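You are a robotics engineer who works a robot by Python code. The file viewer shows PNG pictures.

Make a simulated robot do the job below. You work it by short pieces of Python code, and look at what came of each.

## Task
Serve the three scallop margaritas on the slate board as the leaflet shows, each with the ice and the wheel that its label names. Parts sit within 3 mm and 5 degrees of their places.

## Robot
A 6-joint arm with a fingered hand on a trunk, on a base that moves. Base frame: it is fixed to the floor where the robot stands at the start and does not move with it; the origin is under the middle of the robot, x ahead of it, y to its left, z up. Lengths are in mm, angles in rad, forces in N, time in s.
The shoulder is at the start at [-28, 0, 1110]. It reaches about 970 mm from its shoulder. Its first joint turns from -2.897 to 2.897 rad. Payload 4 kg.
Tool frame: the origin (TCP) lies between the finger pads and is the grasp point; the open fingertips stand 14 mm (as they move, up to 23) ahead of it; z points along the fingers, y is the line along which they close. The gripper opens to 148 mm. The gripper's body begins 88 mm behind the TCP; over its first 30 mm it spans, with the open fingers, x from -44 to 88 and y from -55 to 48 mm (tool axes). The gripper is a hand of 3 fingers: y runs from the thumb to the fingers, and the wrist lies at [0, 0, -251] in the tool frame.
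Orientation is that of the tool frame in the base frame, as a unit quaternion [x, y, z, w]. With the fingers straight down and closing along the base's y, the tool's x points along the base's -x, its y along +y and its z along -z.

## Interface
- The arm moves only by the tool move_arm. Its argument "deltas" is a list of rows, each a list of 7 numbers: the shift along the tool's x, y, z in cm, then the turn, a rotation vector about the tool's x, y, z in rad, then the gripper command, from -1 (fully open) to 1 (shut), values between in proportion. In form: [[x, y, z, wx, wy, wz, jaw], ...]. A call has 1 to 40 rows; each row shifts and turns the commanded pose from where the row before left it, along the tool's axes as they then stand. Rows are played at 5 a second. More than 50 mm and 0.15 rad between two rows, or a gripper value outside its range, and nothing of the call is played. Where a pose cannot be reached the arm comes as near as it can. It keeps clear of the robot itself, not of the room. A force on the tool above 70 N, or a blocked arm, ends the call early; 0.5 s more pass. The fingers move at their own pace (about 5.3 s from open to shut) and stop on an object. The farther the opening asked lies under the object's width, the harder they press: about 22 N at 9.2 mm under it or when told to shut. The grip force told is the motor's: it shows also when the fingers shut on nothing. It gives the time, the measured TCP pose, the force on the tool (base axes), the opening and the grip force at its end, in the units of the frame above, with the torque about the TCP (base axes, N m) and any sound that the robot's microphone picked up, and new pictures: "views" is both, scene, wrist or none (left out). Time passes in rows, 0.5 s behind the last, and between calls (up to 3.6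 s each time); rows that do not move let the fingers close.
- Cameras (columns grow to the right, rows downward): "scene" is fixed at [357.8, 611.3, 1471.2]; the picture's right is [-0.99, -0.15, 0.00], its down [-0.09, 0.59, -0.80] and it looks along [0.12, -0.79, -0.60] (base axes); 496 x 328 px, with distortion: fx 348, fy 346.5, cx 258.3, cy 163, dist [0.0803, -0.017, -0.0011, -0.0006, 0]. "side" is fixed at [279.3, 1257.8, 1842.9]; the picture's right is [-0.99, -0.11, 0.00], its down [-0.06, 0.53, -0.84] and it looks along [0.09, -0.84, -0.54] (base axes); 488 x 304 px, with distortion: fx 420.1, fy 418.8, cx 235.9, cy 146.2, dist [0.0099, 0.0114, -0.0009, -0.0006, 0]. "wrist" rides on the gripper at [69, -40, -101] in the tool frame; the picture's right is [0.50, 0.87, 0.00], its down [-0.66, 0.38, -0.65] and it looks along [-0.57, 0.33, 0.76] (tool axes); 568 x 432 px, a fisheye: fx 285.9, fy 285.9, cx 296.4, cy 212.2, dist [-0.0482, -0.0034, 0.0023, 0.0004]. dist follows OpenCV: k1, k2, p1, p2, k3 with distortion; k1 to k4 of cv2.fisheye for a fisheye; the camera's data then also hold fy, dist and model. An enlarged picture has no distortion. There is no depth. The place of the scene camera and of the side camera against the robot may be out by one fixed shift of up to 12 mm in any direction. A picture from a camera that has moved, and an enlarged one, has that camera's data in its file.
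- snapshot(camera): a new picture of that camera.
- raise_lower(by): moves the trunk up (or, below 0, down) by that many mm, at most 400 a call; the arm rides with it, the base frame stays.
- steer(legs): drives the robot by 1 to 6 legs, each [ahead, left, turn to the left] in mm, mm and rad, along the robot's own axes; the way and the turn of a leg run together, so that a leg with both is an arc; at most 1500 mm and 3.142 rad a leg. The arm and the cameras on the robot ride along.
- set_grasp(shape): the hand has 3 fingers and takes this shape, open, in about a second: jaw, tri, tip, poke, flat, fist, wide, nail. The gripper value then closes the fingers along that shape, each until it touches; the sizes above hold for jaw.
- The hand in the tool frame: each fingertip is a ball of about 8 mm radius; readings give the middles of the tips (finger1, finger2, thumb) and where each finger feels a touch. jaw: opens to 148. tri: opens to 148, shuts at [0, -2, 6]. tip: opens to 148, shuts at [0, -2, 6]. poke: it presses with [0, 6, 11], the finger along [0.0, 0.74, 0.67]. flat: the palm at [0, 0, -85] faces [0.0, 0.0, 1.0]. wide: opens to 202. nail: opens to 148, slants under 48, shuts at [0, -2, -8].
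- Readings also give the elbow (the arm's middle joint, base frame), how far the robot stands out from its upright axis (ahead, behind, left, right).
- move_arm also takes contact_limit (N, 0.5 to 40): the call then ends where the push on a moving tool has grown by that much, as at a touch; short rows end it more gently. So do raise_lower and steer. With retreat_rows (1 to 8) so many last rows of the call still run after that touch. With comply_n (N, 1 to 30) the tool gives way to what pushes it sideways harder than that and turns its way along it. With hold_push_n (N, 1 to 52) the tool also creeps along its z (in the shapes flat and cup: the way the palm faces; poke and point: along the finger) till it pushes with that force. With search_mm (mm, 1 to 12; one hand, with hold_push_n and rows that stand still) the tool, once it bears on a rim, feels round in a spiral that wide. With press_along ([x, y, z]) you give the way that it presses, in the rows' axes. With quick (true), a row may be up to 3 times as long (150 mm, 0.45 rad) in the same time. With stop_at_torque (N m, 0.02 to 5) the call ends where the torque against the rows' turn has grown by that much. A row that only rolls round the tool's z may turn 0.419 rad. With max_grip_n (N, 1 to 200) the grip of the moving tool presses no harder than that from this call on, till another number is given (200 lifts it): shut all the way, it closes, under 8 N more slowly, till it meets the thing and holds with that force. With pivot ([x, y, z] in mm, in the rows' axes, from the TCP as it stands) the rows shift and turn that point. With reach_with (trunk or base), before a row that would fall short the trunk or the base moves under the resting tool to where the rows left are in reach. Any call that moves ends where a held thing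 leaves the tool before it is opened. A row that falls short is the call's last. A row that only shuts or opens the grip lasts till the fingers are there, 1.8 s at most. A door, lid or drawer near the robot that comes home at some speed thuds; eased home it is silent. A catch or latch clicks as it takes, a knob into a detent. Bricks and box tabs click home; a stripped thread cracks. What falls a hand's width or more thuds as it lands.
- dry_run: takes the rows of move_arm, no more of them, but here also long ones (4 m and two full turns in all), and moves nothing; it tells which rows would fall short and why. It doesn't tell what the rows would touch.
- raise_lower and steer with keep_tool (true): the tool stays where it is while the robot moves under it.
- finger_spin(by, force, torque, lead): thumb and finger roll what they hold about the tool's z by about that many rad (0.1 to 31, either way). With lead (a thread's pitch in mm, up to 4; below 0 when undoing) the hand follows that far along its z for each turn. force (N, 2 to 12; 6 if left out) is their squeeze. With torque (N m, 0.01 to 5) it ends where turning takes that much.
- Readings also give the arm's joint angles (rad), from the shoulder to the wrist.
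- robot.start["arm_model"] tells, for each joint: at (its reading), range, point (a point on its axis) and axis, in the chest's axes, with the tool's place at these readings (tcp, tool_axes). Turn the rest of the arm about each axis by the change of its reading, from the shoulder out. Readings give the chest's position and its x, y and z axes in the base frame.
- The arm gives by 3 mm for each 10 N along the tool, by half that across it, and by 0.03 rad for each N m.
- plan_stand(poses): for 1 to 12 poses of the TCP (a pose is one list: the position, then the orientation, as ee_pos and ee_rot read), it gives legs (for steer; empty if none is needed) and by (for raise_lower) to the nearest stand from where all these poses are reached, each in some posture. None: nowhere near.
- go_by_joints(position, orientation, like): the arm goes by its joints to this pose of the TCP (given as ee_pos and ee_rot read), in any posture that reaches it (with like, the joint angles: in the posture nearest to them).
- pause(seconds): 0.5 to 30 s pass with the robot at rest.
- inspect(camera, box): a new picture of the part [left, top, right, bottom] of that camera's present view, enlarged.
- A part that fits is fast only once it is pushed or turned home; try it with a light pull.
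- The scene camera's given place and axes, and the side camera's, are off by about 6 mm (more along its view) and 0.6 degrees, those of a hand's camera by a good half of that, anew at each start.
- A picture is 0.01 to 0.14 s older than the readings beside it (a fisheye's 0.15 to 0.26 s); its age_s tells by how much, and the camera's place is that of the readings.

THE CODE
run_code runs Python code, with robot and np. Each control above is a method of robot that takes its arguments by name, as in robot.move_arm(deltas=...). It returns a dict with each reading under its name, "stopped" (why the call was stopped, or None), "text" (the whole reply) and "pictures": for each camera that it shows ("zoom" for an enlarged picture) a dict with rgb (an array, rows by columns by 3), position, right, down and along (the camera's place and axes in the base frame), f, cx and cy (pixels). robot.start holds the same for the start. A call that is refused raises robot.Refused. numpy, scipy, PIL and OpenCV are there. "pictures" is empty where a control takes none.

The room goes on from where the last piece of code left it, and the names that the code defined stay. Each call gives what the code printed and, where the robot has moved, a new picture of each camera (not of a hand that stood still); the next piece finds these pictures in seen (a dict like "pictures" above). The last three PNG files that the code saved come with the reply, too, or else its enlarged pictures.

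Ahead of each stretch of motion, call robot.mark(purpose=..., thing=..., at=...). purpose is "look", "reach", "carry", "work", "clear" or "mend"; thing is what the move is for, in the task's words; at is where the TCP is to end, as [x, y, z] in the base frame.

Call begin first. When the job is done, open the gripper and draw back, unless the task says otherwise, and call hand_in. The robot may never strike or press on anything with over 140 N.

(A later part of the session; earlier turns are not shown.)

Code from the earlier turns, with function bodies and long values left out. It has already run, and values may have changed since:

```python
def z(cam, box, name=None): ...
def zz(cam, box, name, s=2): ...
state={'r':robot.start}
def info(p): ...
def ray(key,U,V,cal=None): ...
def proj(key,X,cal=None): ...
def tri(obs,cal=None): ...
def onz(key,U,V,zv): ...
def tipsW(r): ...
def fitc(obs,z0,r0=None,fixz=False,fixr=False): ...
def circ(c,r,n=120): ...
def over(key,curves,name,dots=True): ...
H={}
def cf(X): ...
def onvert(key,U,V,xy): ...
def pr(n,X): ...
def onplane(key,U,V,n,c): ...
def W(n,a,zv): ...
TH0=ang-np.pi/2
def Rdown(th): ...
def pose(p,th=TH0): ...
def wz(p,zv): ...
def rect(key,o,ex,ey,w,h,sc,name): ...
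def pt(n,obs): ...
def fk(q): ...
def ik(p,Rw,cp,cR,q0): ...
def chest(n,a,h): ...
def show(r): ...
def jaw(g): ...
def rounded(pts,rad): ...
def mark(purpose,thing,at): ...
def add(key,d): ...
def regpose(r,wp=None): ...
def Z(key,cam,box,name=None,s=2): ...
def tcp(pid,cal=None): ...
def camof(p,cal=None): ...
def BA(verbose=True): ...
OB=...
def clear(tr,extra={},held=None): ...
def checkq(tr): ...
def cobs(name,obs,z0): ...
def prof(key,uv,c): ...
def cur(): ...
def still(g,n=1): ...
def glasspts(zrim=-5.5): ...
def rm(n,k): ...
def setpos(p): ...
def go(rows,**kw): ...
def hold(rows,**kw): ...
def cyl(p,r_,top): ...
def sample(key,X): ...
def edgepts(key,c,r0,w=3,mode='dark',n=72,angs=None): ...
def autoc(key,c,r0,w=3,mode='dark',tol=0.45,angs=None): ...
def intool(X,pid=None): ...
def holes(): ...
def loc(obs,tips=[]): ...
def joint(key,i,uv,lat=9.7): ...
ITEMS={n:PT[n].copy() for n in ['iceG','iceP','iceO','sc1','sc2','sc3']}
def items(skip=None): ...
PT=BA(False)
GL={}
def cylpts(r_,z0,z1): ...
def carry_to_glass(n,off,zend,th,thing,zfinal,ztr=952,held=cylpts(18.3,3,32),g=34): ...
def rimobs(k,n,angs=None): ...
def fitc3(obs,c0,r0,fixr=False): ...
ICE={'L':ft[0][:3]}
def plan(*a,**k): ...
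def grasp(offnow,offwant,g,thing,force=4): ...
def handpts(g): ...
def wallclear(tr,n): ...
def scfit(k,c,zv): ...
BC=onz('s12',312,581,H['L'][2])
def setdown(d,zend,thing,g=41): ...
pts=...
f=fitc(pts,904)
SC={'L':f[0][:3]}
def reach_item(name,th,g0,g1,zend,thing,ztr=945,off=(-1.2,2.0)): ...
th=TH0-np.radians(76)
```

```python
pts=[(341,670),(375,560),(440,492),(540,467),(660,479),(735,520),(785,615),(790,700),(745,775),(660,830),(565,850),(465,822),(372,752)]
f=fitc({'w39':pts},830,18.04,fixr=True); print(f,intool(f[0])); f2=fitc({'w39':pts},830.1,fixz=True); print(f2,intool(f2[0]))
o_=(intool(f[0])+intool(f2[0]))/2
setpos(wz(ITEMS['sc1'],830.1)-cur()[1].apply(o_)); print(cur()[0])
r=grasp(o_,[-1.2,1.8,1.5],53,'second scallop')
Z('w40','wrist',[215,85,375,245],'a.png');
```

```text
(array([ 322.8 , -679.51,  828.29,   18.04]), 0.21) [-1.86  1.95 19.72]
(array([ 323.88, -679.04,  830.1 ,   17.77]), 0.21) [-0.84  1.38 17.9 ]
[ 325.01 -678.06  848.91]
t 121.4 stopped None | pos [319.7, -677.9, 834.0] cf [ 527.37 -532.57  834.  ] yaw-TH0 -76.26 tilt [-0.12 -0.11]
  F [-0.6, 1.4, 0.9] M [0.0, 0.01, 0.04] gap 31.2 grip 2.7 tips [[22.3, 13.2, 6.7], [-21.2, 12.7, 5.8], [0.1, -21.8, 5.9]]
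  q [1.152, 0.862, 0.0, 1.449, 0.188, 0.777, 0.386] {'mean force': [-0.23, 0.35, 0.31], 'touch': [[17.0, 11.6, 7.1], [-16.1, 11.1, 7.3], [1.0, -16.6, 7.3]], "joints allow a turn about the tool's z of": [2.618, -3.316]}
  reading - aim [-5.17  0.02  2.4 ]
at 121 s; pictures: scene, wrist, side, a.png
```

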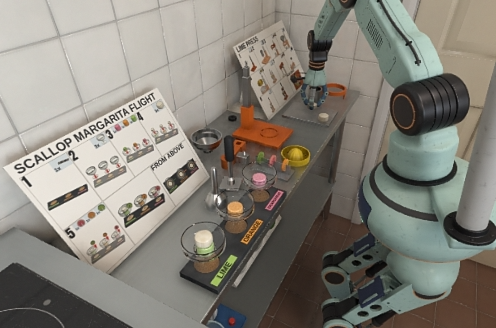

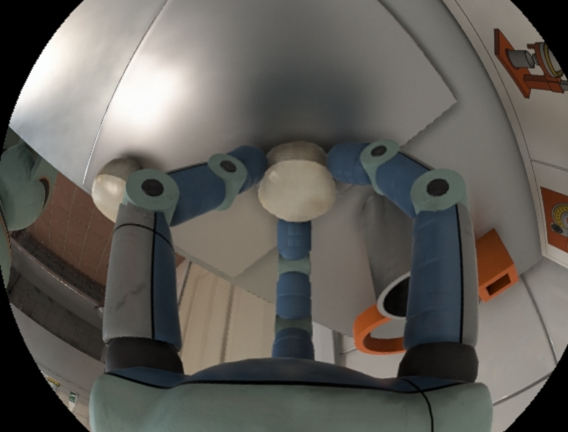

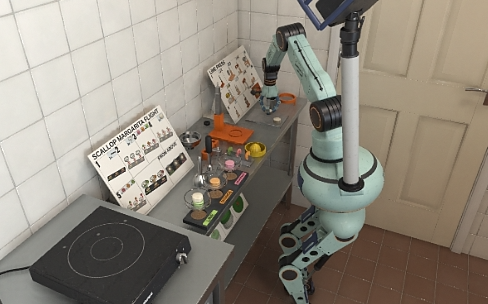

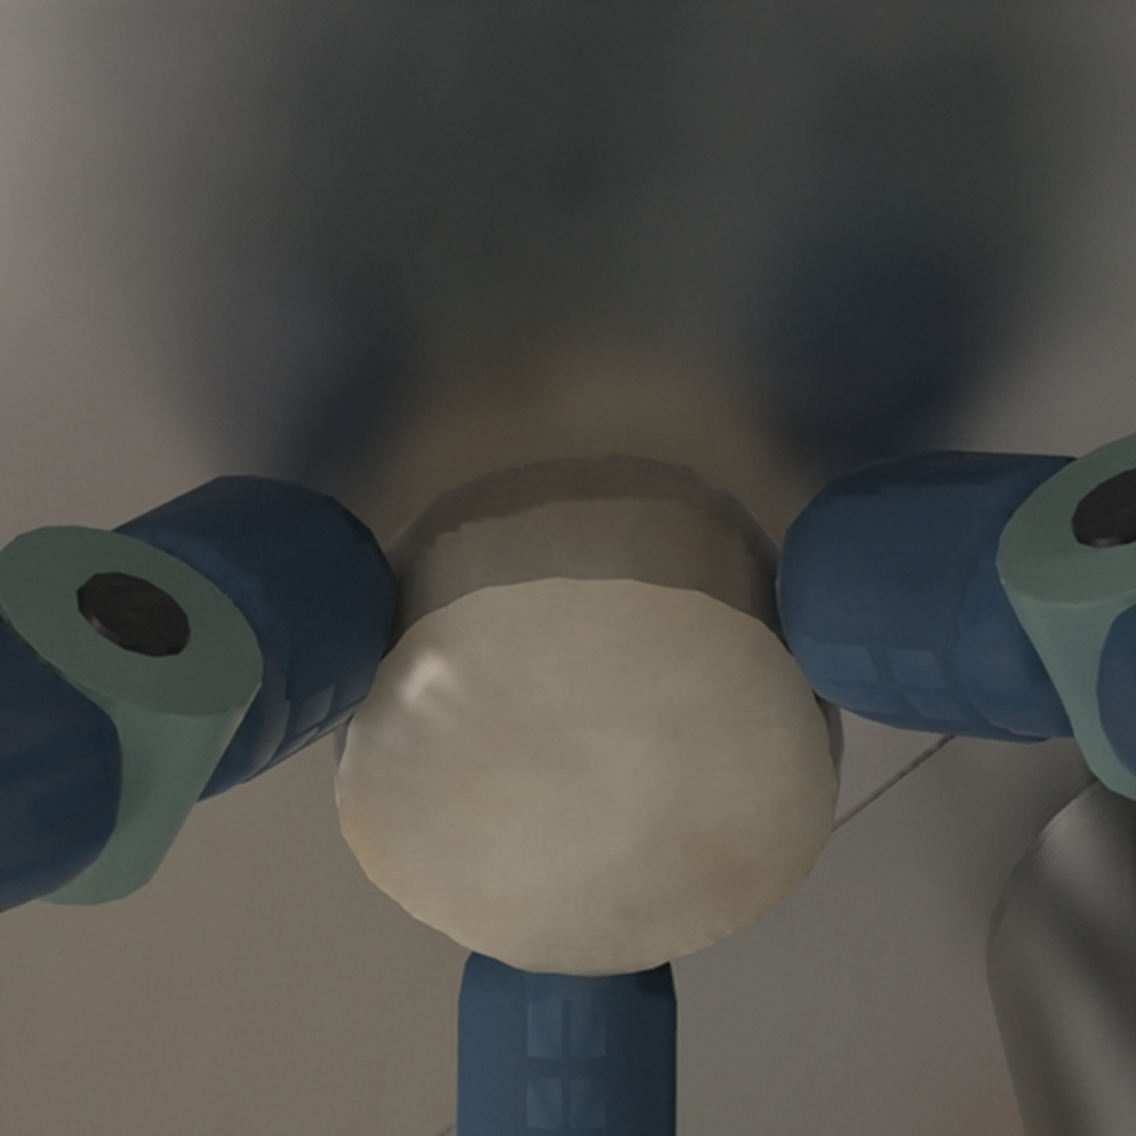

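```python
pts=[(338,795),(372,682),(445,606),(555,577),(695,590),(775,635),(828,735),(835,820),(785,895),(690,953),(590,976),(475,951),(368,877)]
f=fitc({'w40':pts},830,17.9,fixr=True); offs=intool(f[0]); print(f,offs)
del ITEMS['sc1']; OB['glassL']=cyl(GL['L'],46.4,905); GL['O']=np.array([499.75,12.35,900.58])
r=carry_to_glass('O',offs,911,th,'second scallop',904,ztr=944,held=cylpts(19.5,1,21))
Z('w41','wrist',[160,30,430,290],'a.png');Z('s41','scene',[205,182,262,228],'b.png');Z('w41i','wrist',[215,85,375,245],'c.png')
print(proj('w41',[PT[n] for n in ['G1','G2','G3','G4','L1','L2']]))
```

```text
(array([ 324.62, -680.51,  829.7 ,   17.9 ]), 0.24) [0.01 2.6  1.91]
26 {'glassG': 22.9, 'cup': 25.9, 'lever': 31.1, 'glassL': 40.9, 'sc3': 48.5}
qmin [-0.37  0.11  0.    1.45 -0.09  0.59  0.39] qmax [1.15 0.85 0.   2.31 0.19 0.86 2.1 ] maxstep [0.13 0.08 0.   0.11 0.03 0.05 0.15]
t 127.0 stopped None | pos [498.4, 18.4, 912.4] cf [463.77 183.47 912.4 ] yaw-TH0 -76.26 tilt [-0.12 -0.11]
  F [-0.4, -0.3, -0.2] M [0.02, 0.0, 0.01] gap 31.8 grip 4.2 tips [[22.2, 12.8, 6.1], [-21.2, 12.7, 5.8], [0.1, -21.8, 5.9]]
  q [-0.374, 0.358, 0.0, 2.021, -0.094, 0.63, 2.114] {'touch': [[16.8, 12.6, 6.7], [-16.0, 10.5, 6.8], [0.1, -16.7, 7.5]], "joints allow a turn about the tool's z of": [0.873, -5.061]}
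  reading - aim [-1.59  3.46  1.4 ]
[[873.83 946.86]
 [831.92 971.05]
 [662.44 843.57]
 [704.6  812.18]
 [133.54 351.46]
 [ 96.94 417.15]]
at 127 s; pictures: scene, wrist, side, a.png, b.png, c.png
```

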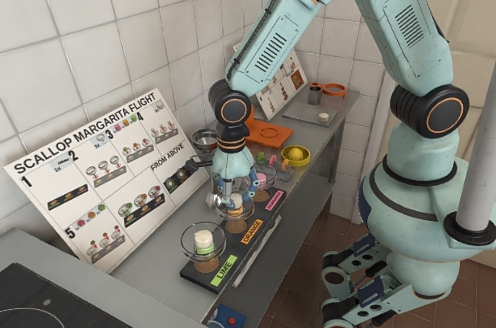

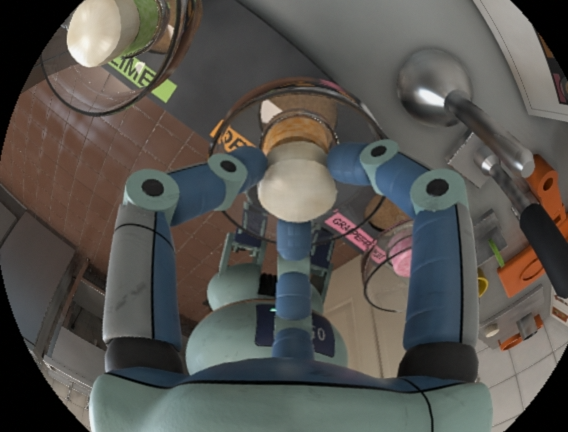

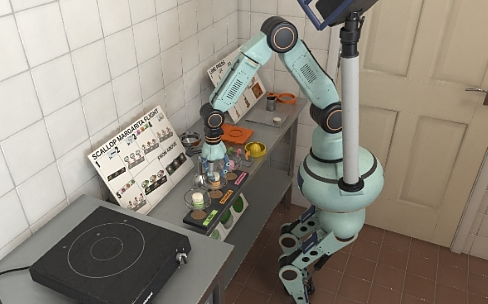

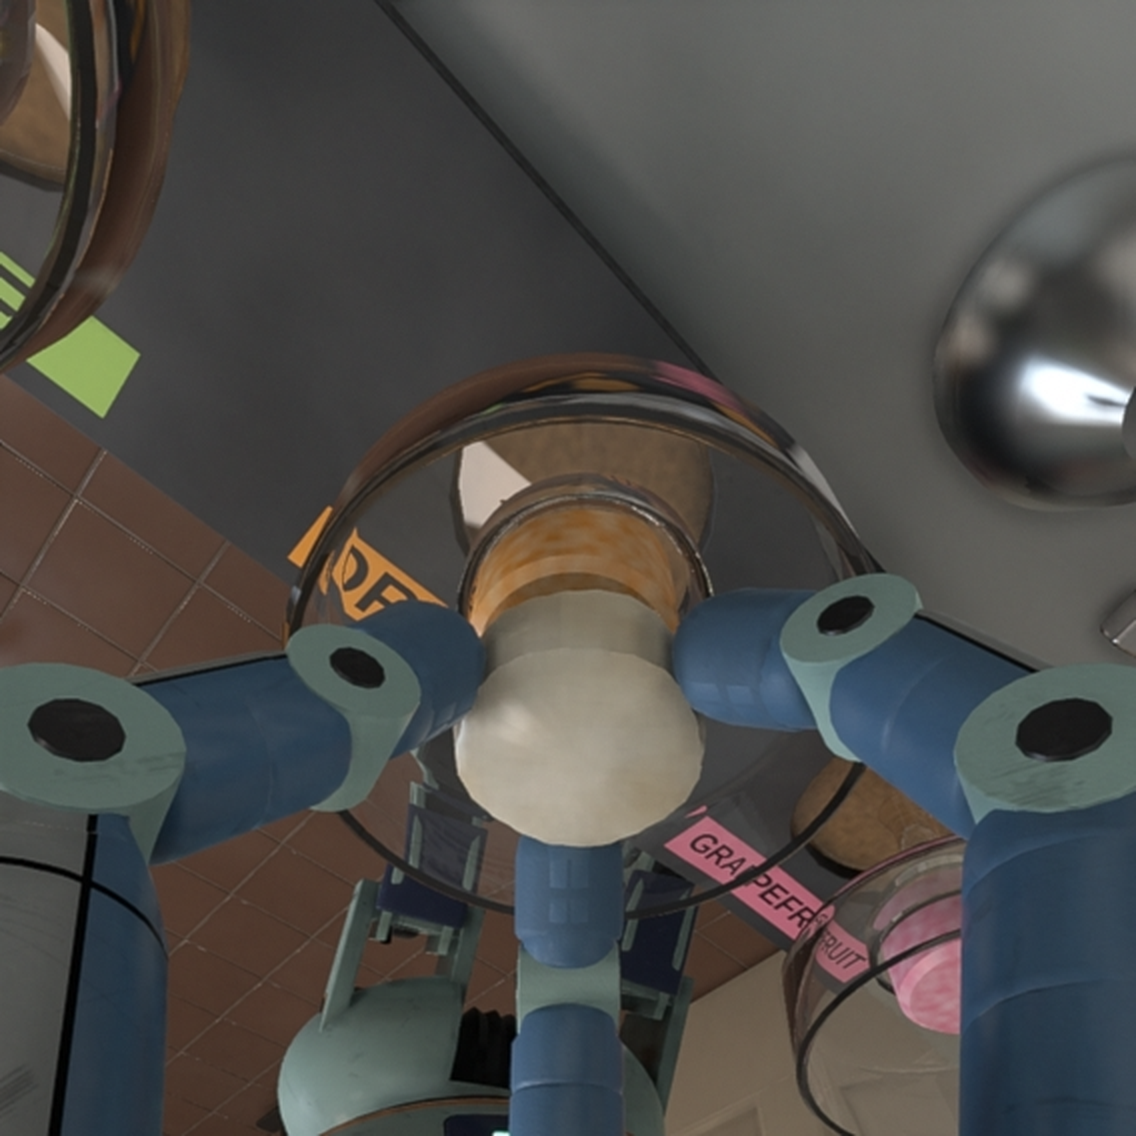

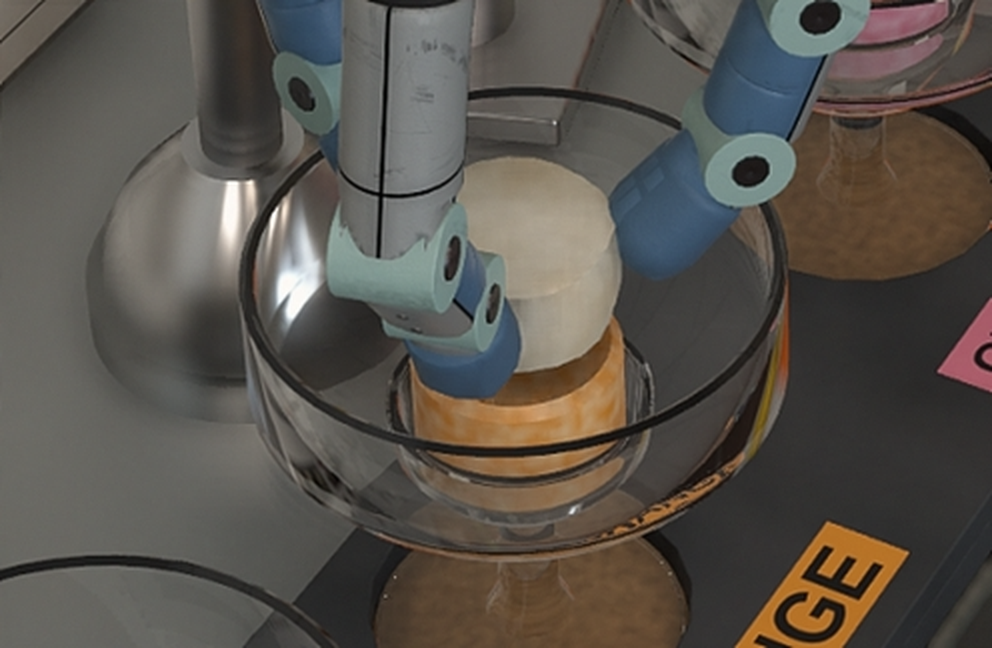

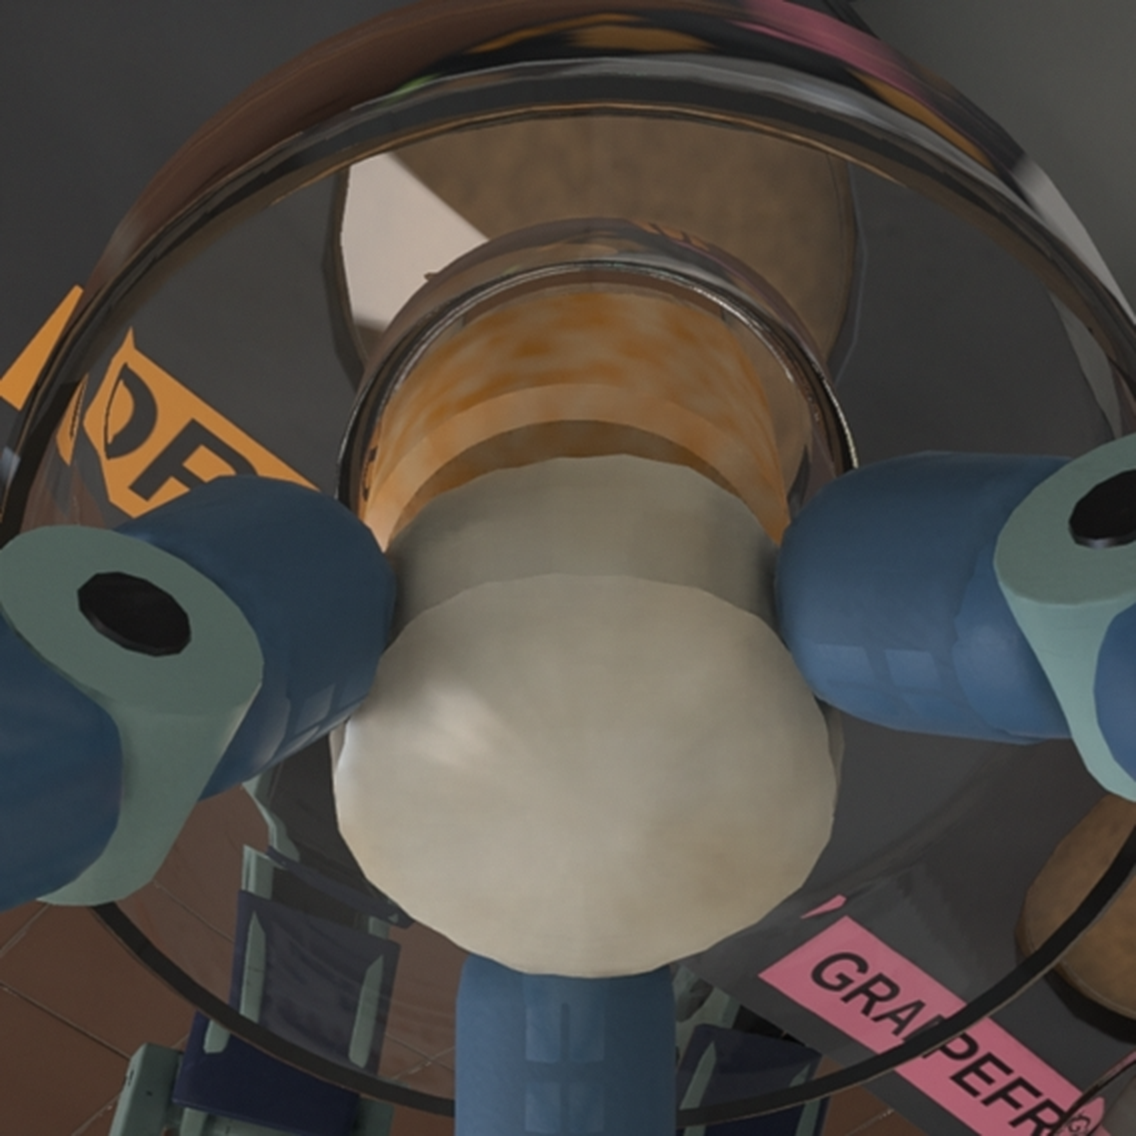

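```python
loc([rimobs('w41','O'),('w41','L1',(140,354)),('w41','L2',(104,419)),('w41','O3',(288,558))])
pts={'w41i':[(336,795),(370,682),(443,604),(553,575),(693,587),(773,632),(826,733),(833,820),(783,895),(688,953),(588,977),(473,951),(366,877)],
 's41':[(470,163),(510,156),(555,163),(598,188),(615,225),(603,258),(565,286),(520,298)]}
f=fitc(pts,910); print(f,intool(f[0]),ICE['O'],GL['O'],H['O'])
d=(ICE['O']+GL['O'])/2-f[0][:3]; print(d); assert np.linalg.norm(d[:2])<3.5
r=setdown(d,cur()[0][2]-(f[0][2]-903.6)-1.0,'second scallop')
Z('s42','scene',[205,182,262,228],'b.png');Z('w42i','wrist',[215,85,375,245],'c.png');
```

```text
rim w41 41 (array([500.7 ,  11.85, 900.58,  44.61]), 0.17)
loc [500.08  15.91 912.1 ] d [ 1.68 -2.49 -0.3 ] [-0.01 -0.04 -0.04] res [-0.09  0.93  0.22 -0.33 -0.11 -0.21  0.1  -0.22]
(array([499.93,  13.55, 910.24,  17.91]), 0.24) [0.08 2.36 1.87] [499.72  12.88 883.57] [499.75  12.35 900.58] [499.38  11.9  819.11]
[ -0.19  -0.93 -18.16]
t 128.9 stopped stopped in row 7: the force on the tool changed by as much as was asked; the commanded pose now lies on the row's line, as far along as the tool got | pos [498.7, 15.9, 906.3] cf [464.88 181.21 906.3 ] yaw-TH0 -76.26 tilt [-0.12 -0.11]
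  F [-0.3, 0.2, 1.2] M [0.0, 0.0, 0.0] gap 31.7 grip 3.7 tips [[22.7, 13.7, 5.2], [-21.2, 12.7, 5.8], [0.1, -21.8, 5.9]]
  q [-0.37, 0.37, 0.0, 2.026, -0.094, 0.613, 2.112] {'mean force': [-0.02, -0.11, 1.7], 'touch': [[15.9, 12.0, 7.1], [-15.7, 11.5, 7.3], [0.3, -15.5, 7.1]], "joints allow a turn about the tool's z of": [0.873, -5.061], 'stopped in row 7': "the force on the tool changed by as much as was asked; the commanded pose now lies on the row's line, as far along as the tool got"}
  reading - aim [-1.19  0.93  0.  ]
at 129 s; pictures: scene, wrist, side, b.png, c.png
```

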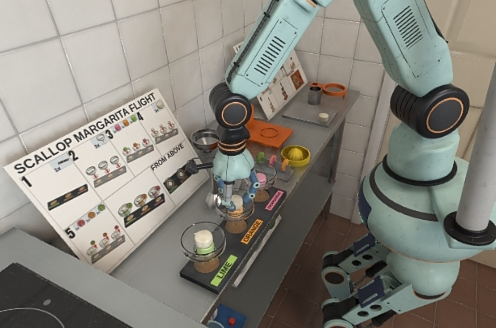

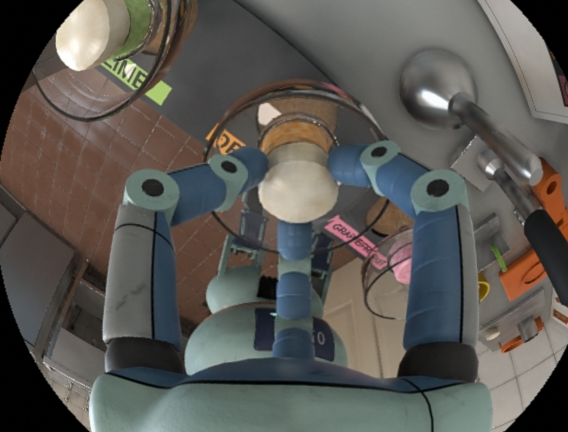

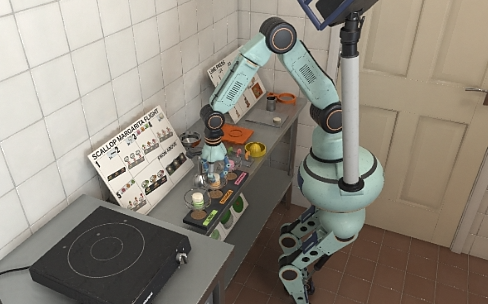

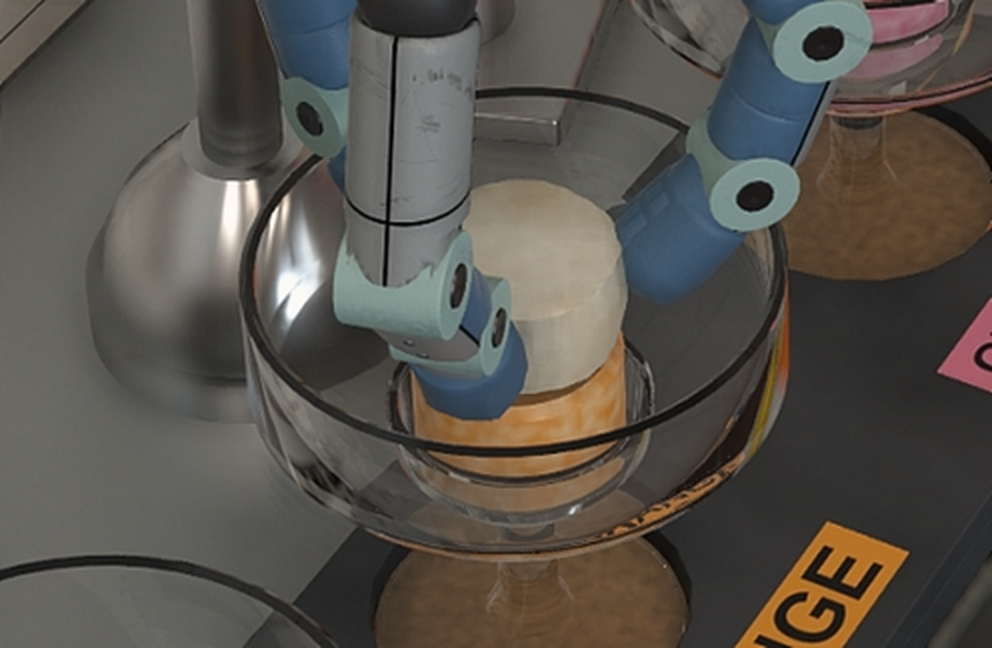

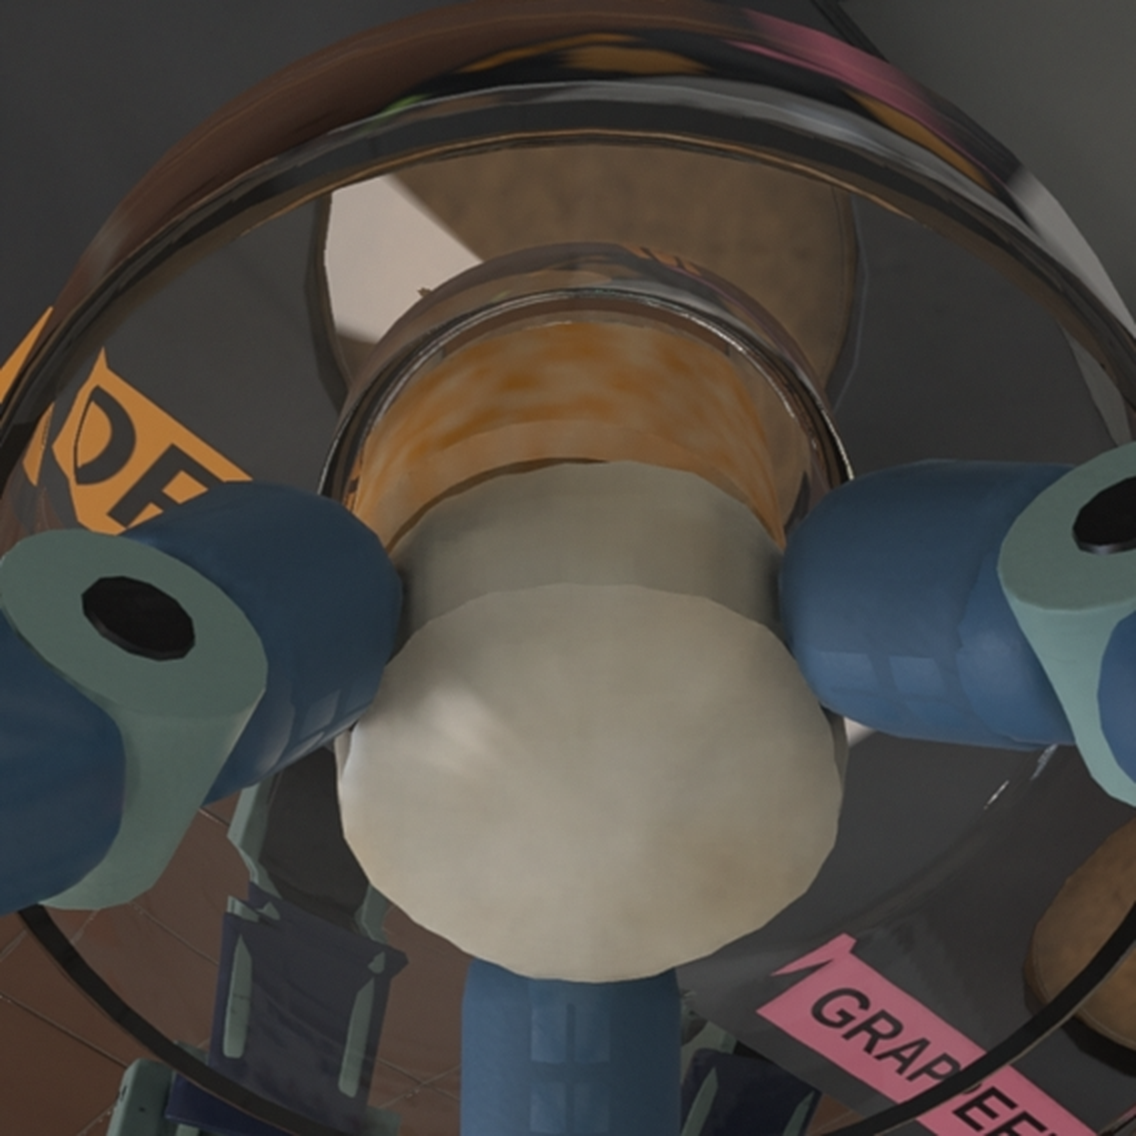

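```python
print(cur())
print(list(OB.keys()), list(ITEMS.keys()))
```

```text
(array([499.89,  14.97, 906.3 ]), Rotation.from_matrix(array([[ 1. , -0.1,  0. ],
                            [-0.1, -1. , -0. ],
                            [ 0. ,  0. , -1. ]])))
['column', 'colbase', 'lever', 'ram', 'rambase', 'funnel', 'cup', 'reamer', 'block', 'wG', 'wP', 'wO', 'glassG', 'glassL', 'glassO'] ['sc3']
at 129 s; pictures: none, as the robot has not moved
```

```python
mark('clear','second scallop',cur()[0])
r=hold(still(43,2))
Z('w','wrist',[160,30,430,290],'a.png'); Z('s','scene',[205,182,262,228],'b.png');
print(np.degrees(th),np.degrees(TH0))
```

```text
t 130.1 stopped None | pos [498.8, 15.9, 906.0] cf [464.98 181.25 906.  ] yaw-TH0 -76.26 tilt [-0.12 -0.11]
  F [0.1, -0.4, 0.5] M [-0.02, 0.02, -0.02] gap 43.7 grip 0.1 tips [[26.2, 14.6, 6.2], [-26.5, 14.5, 5.8], [-0.8, -28.2, 6.5]]
  q [-0.37, 0.372, 0.0, 2.026, -0.094, 0.611, 2.112] {'mean force': [-0.08, 0.05, 0.5], "joints allow a turn about the tool's z of": [0.873, -5.061]}
-95.47 -19.47
at 130 s; pictures: scene, wrist, side, a.png, b.png
```

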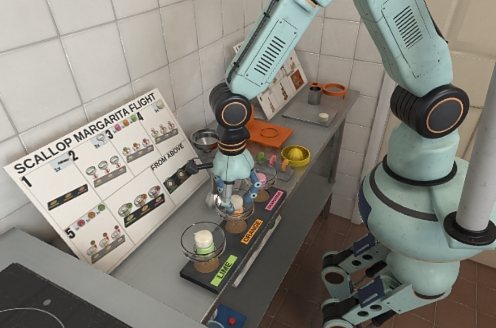

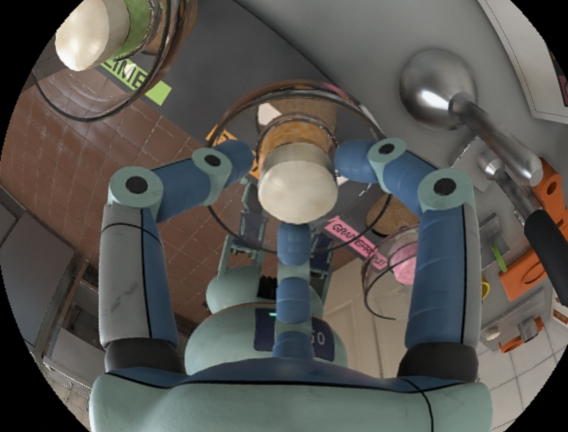

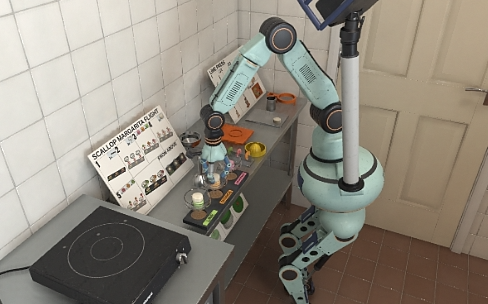

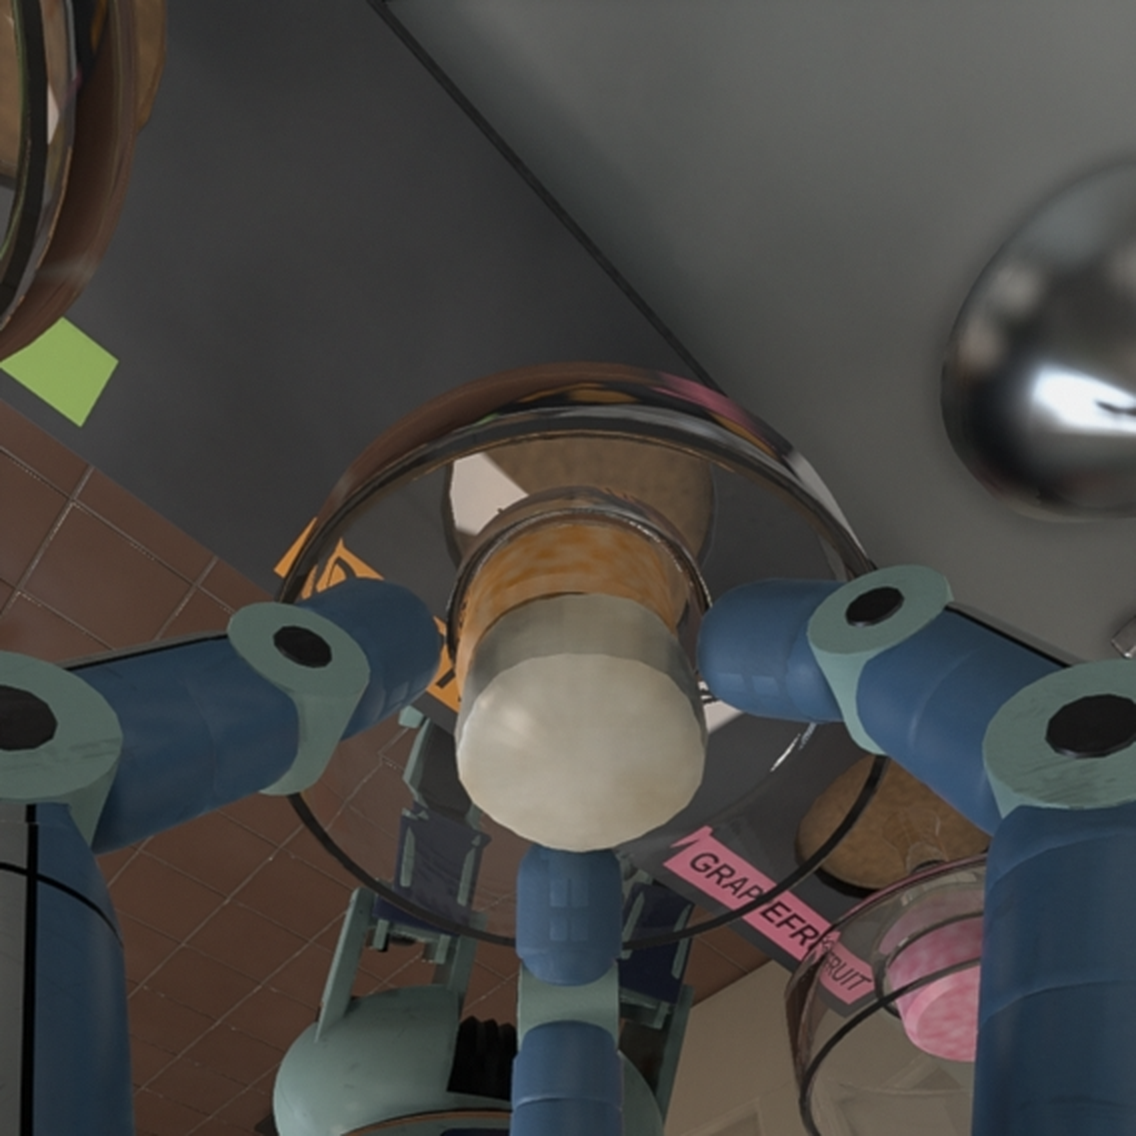

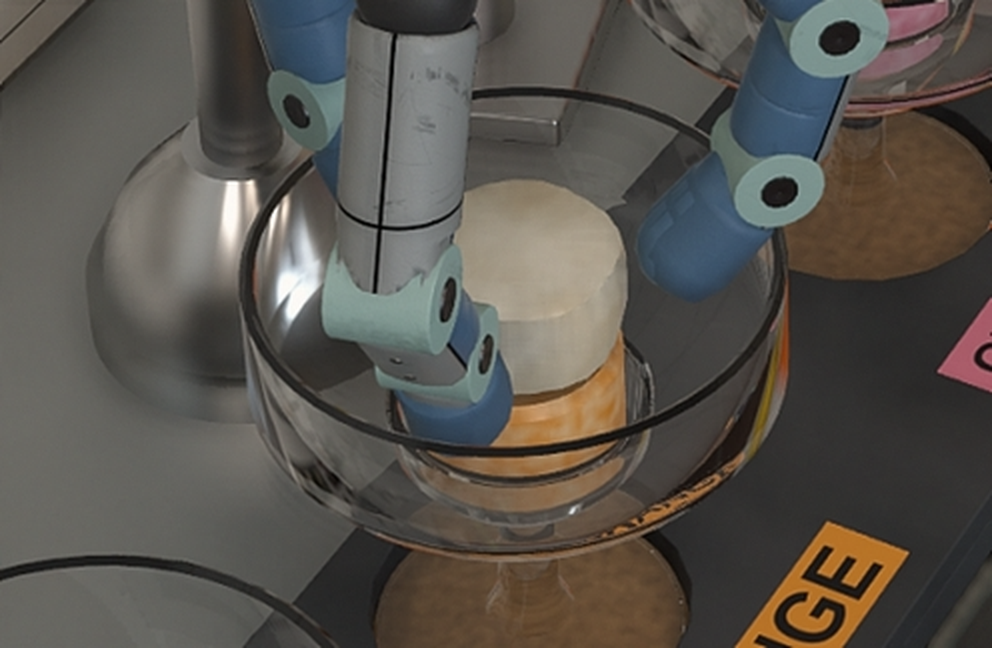

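```python
OB['glassO']=cyl(GL['O'],46.4,905)
r=reach_item('sc3',th,43,53,848,'third scallop')
Z('w','wrist',[215,85,375,245],'a.png');
```

```text
23 {'glassO': 24.9, 'glassG': 26.4, 'lever': 29.0, 'ram': 44.2, 'wO': 64.1}
qmin [-0.37  0.1   0.    1.87 -0.09  0.56  0.31] qmax [1.16 0.65 0.   2.34 0.25 0.69 2.1 ] maxstep [0.14 0.07 0.   0.08 0.04 0.03 0.16]
t 135.1 stopped None | pos [276.2, -589.0, 849.6] cf [ 456.73 -463.26  849.6 ] yaw-TH0 -76.26 tilt [-0.12 -0.11]
  F [0.0, -1.2, 0.7] M [0.02, -0.02, 0.03] gap 52.8 grip 0.0 tips [[30.4, 16.9, 6.5], [-30.3, 17.2, 5.8], [-0.4, -34.0, 6.2]]
  q [1.162, 0.646, 0.0, 1.868, 0.243, 0.581, 0.304] {"joints allow a turn about the tool's z of": [2.618, -3.316]}
  reading - aim [-4.8  -1.14  1.6 ]
at 135 s; pictures: scene, wrist, side, a.png
```

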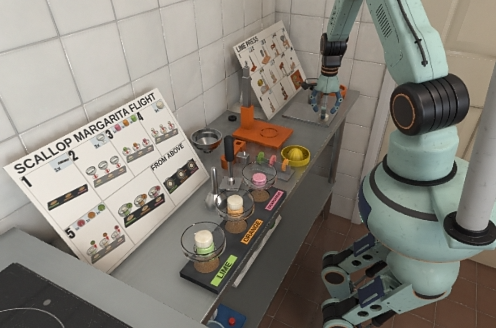

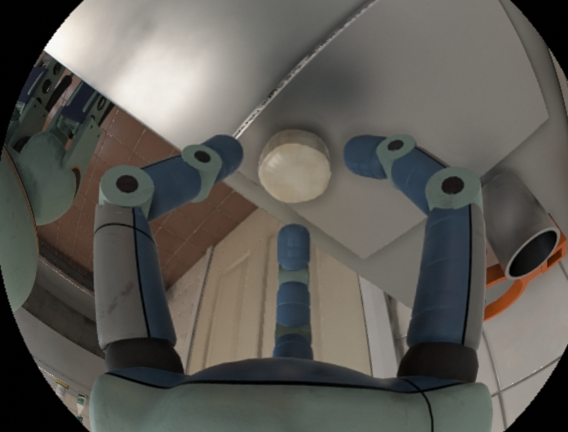

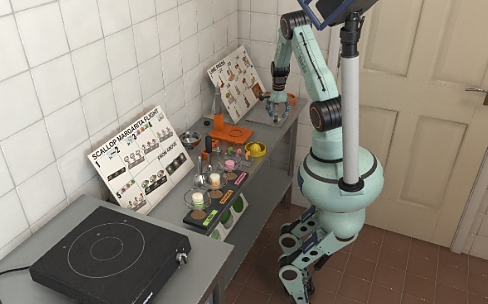

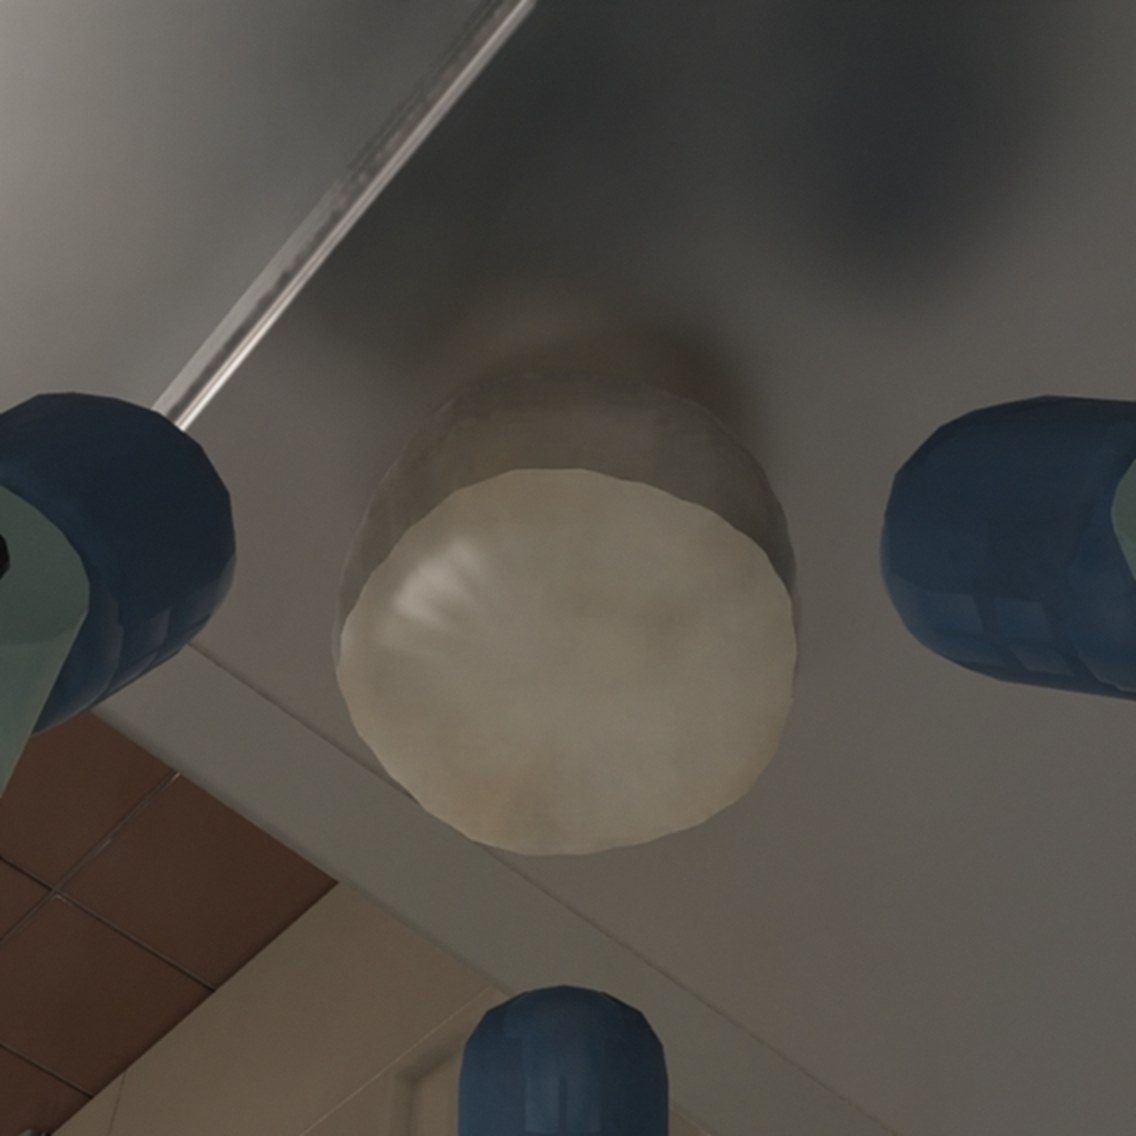

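```python
pts=[(340,645),(375,572),(455,491),(515,470),(585,470),(650,485),(715,513),(765,552),(793,600),(797,660),(778,755),(745,797),(690,829),(625,848),(550,855),(470,838),(392,778),(352,720)]
print(fitc({'w':pts},830.1,18,fixz=True), fitc({'w':pts},830.1,18,fixr=True))
c,_=fitc({'w':pts},830.1,18,fixz=True); o_=intool(c[:3]); print(o_, cur()[0])
c2,_=fitc({'w':pts},830.1,18,fixr=True); print(intool(c2[:3]))
Z('s','scene',[205,182,262,228],'b.png'); Z('s3','scene',[305,92,345,128],'c.png');
```

```text
(array([ 279.47, -589.79,  830.1 ,   18.09]), 0.26) (array([ 279.83, -589.63,  830.7 ,   18.  ]), 0.26)
[-1.3   2.04 17.91] [ 281.   -587.86  848.  ]
[-0.96  1.84 17.31]
at 135 s; pictures: b.png, c.png
```

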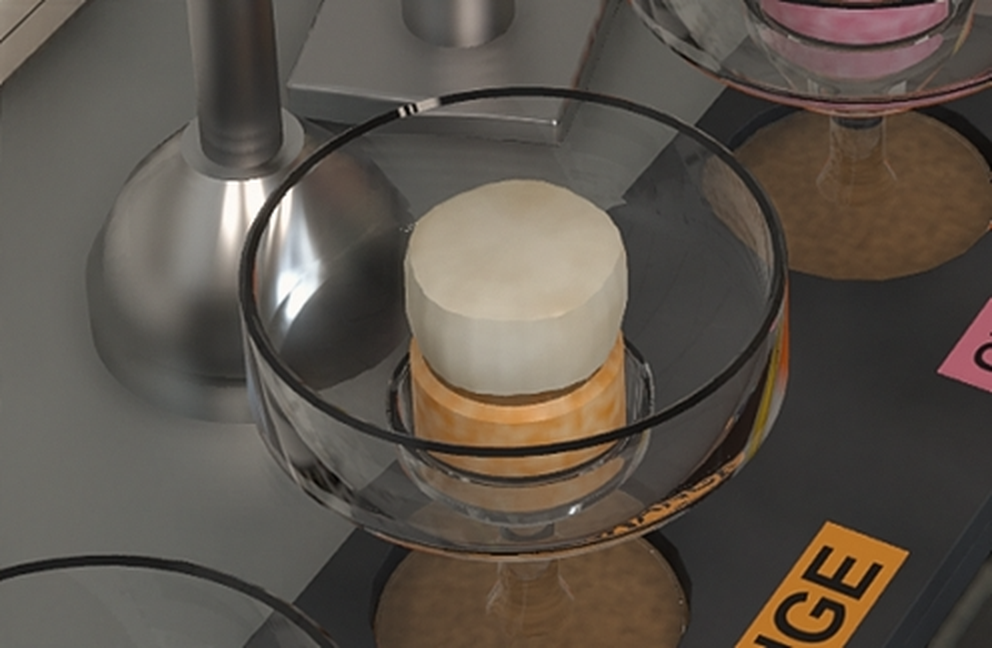

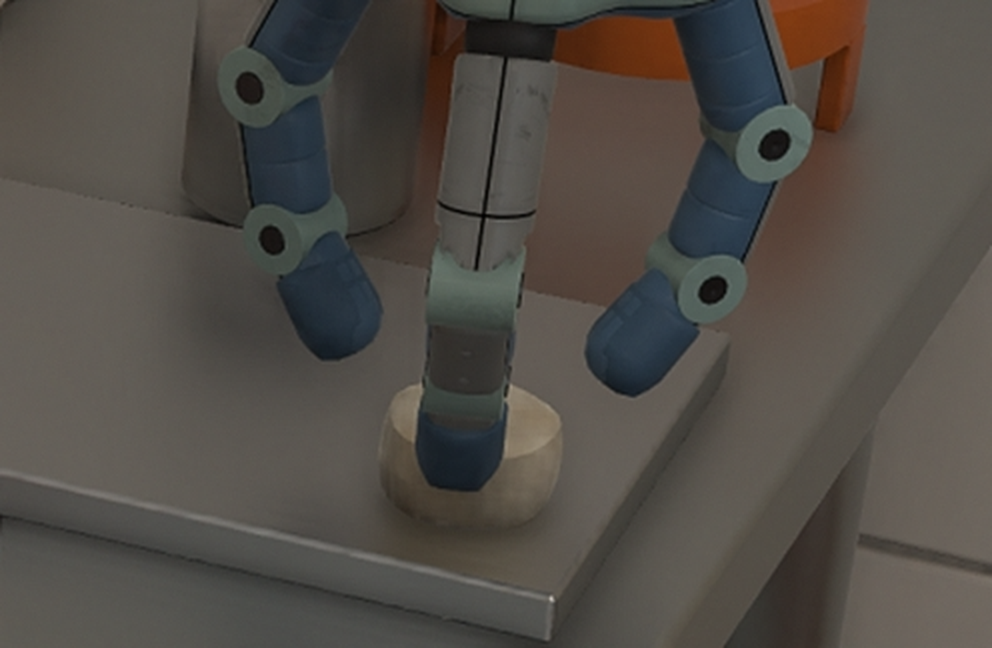

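```python
r=grasp([-1.15,1.95,17.6],[-1.2,1.8,1.5],53,'third scallop')
Z('w','wrist',[215,85,375,245],'a.png');
```

```text
t 137.7 stopped None | pos [277.9, -589.1, 832.8] cf [ 458.36 -462.79  832.8 ] yaw-TH0 -76.26 tilt [-0.01 -0.11]
  F [0.3, 0.1, 0.6] M [0.02, 0.01, -0.01] gap 33.3 grip 3.4 tips [[22.0, 12.9, 5.5], [-19.4, 11.9, 6.1], [-0.1, -25.3, 6.6]]
  q [1.159, 0.679, 0.0, 1.866, 0.255, 0.552, 0.295] {'mean force': [-0.13, 0.24, 0.03], 'touch': [[16.6, 9.9, 6.9], [-15.3, 8.4, 6.9], [-1.7, -18.8, 7.1]], "joints allow a turn about the tool's z of": [2.618, -3.316]}
  reading - aim [-3.14 -1.09  0.9 ]
at 138 s; pictures: scene, wrist, side, a.png
```

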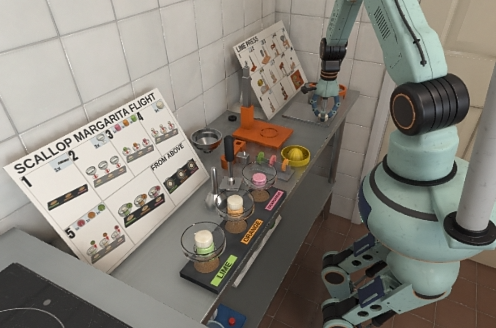

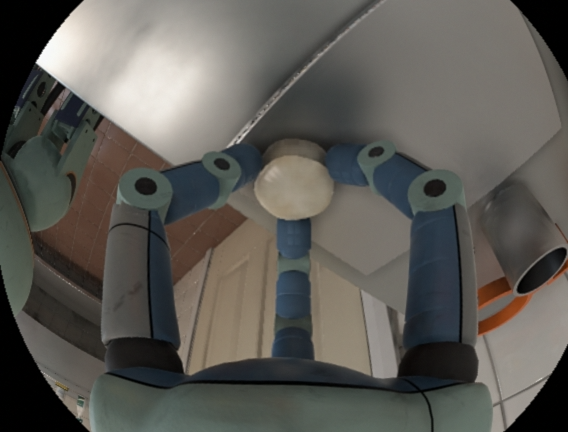

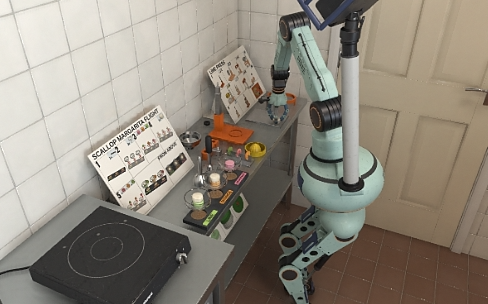

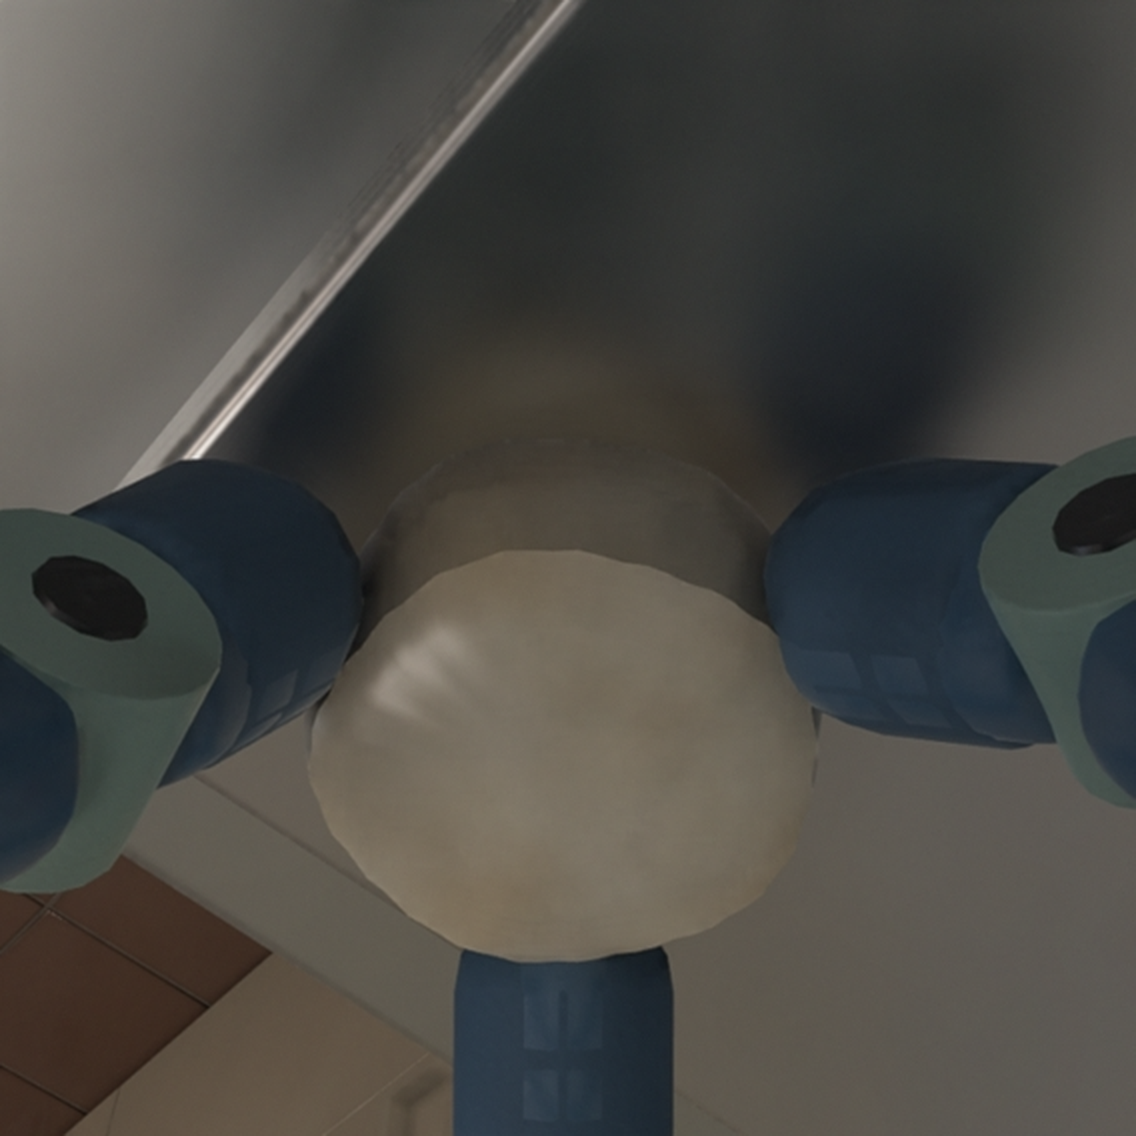

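```python
pts=[(312,735),(350,660),(437,574),(505,551),(580,550),(655,568),(725,598),(815,760),(797,855),(762,900),(700,932),(628,952),(545,962),(455,946),(370,880),(326,815)]
c,e=fitc({'w':pts},830.4,18,fixz=True); offs=intool(c[:3]); print(c,e,offs)
del ITEMS['sc3']
r=carry_to_glass('G',offs,911,th,'third scallop',904,ztr=944,held=cylpts(19.5,1,21))
Z('w','wrist',[160,30,430,290],'a.png'); Z('s','scene',[236,157,286,197],'b.png');
```

```text
[ 281.76 -588.62  830.4    18.01] 0.33 [0.77 0.53 1.5 ]
21 {'lever': 28.9, 'glassO': 42.2, 'wP': 61.6, 'wO': 61.6, 'wG': 67.6}
qmin [-0.09  0.09  0.    1.87 -0.03  0.51  0.3 ] qmax [1.16 0.67 0.   2.33 0.25 0.67 1.77] maxstep [0.13 0.06 0.   0.07 0.03 0.04 0.16]
t 142.3 stopped None | pos [455.4, -108.7, 911.7] cf [465.59  49.31 911.7 ] yaw-TH0 -76.26 tilt [-0.12 -0.11]
  F [1.2, 0.9, -0.5] M [0.01, -0.02, -0.02] gap 32.7 grip 3.1 tips [[22.0, 12.9, 5.5], [-20.7, 11.4, 6.3], [-0.1, -25.3, 6.6]]
  q [-0.086, 0.225, 0.0, 2.258, -0.03, 0.513, 1.778] {'touch': [[15.8, 9.3, 7.5], [-16.5, 7.7, 6.7], [-1.4, -18.7, 6.8]], "joints allow a turn about the tool's z of": [1.222, -4.712]}
  reading - aim [-1.78  1.    0.7 ]
at 142 s; pictures: scene, wrist, side, a.png, b.png
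```

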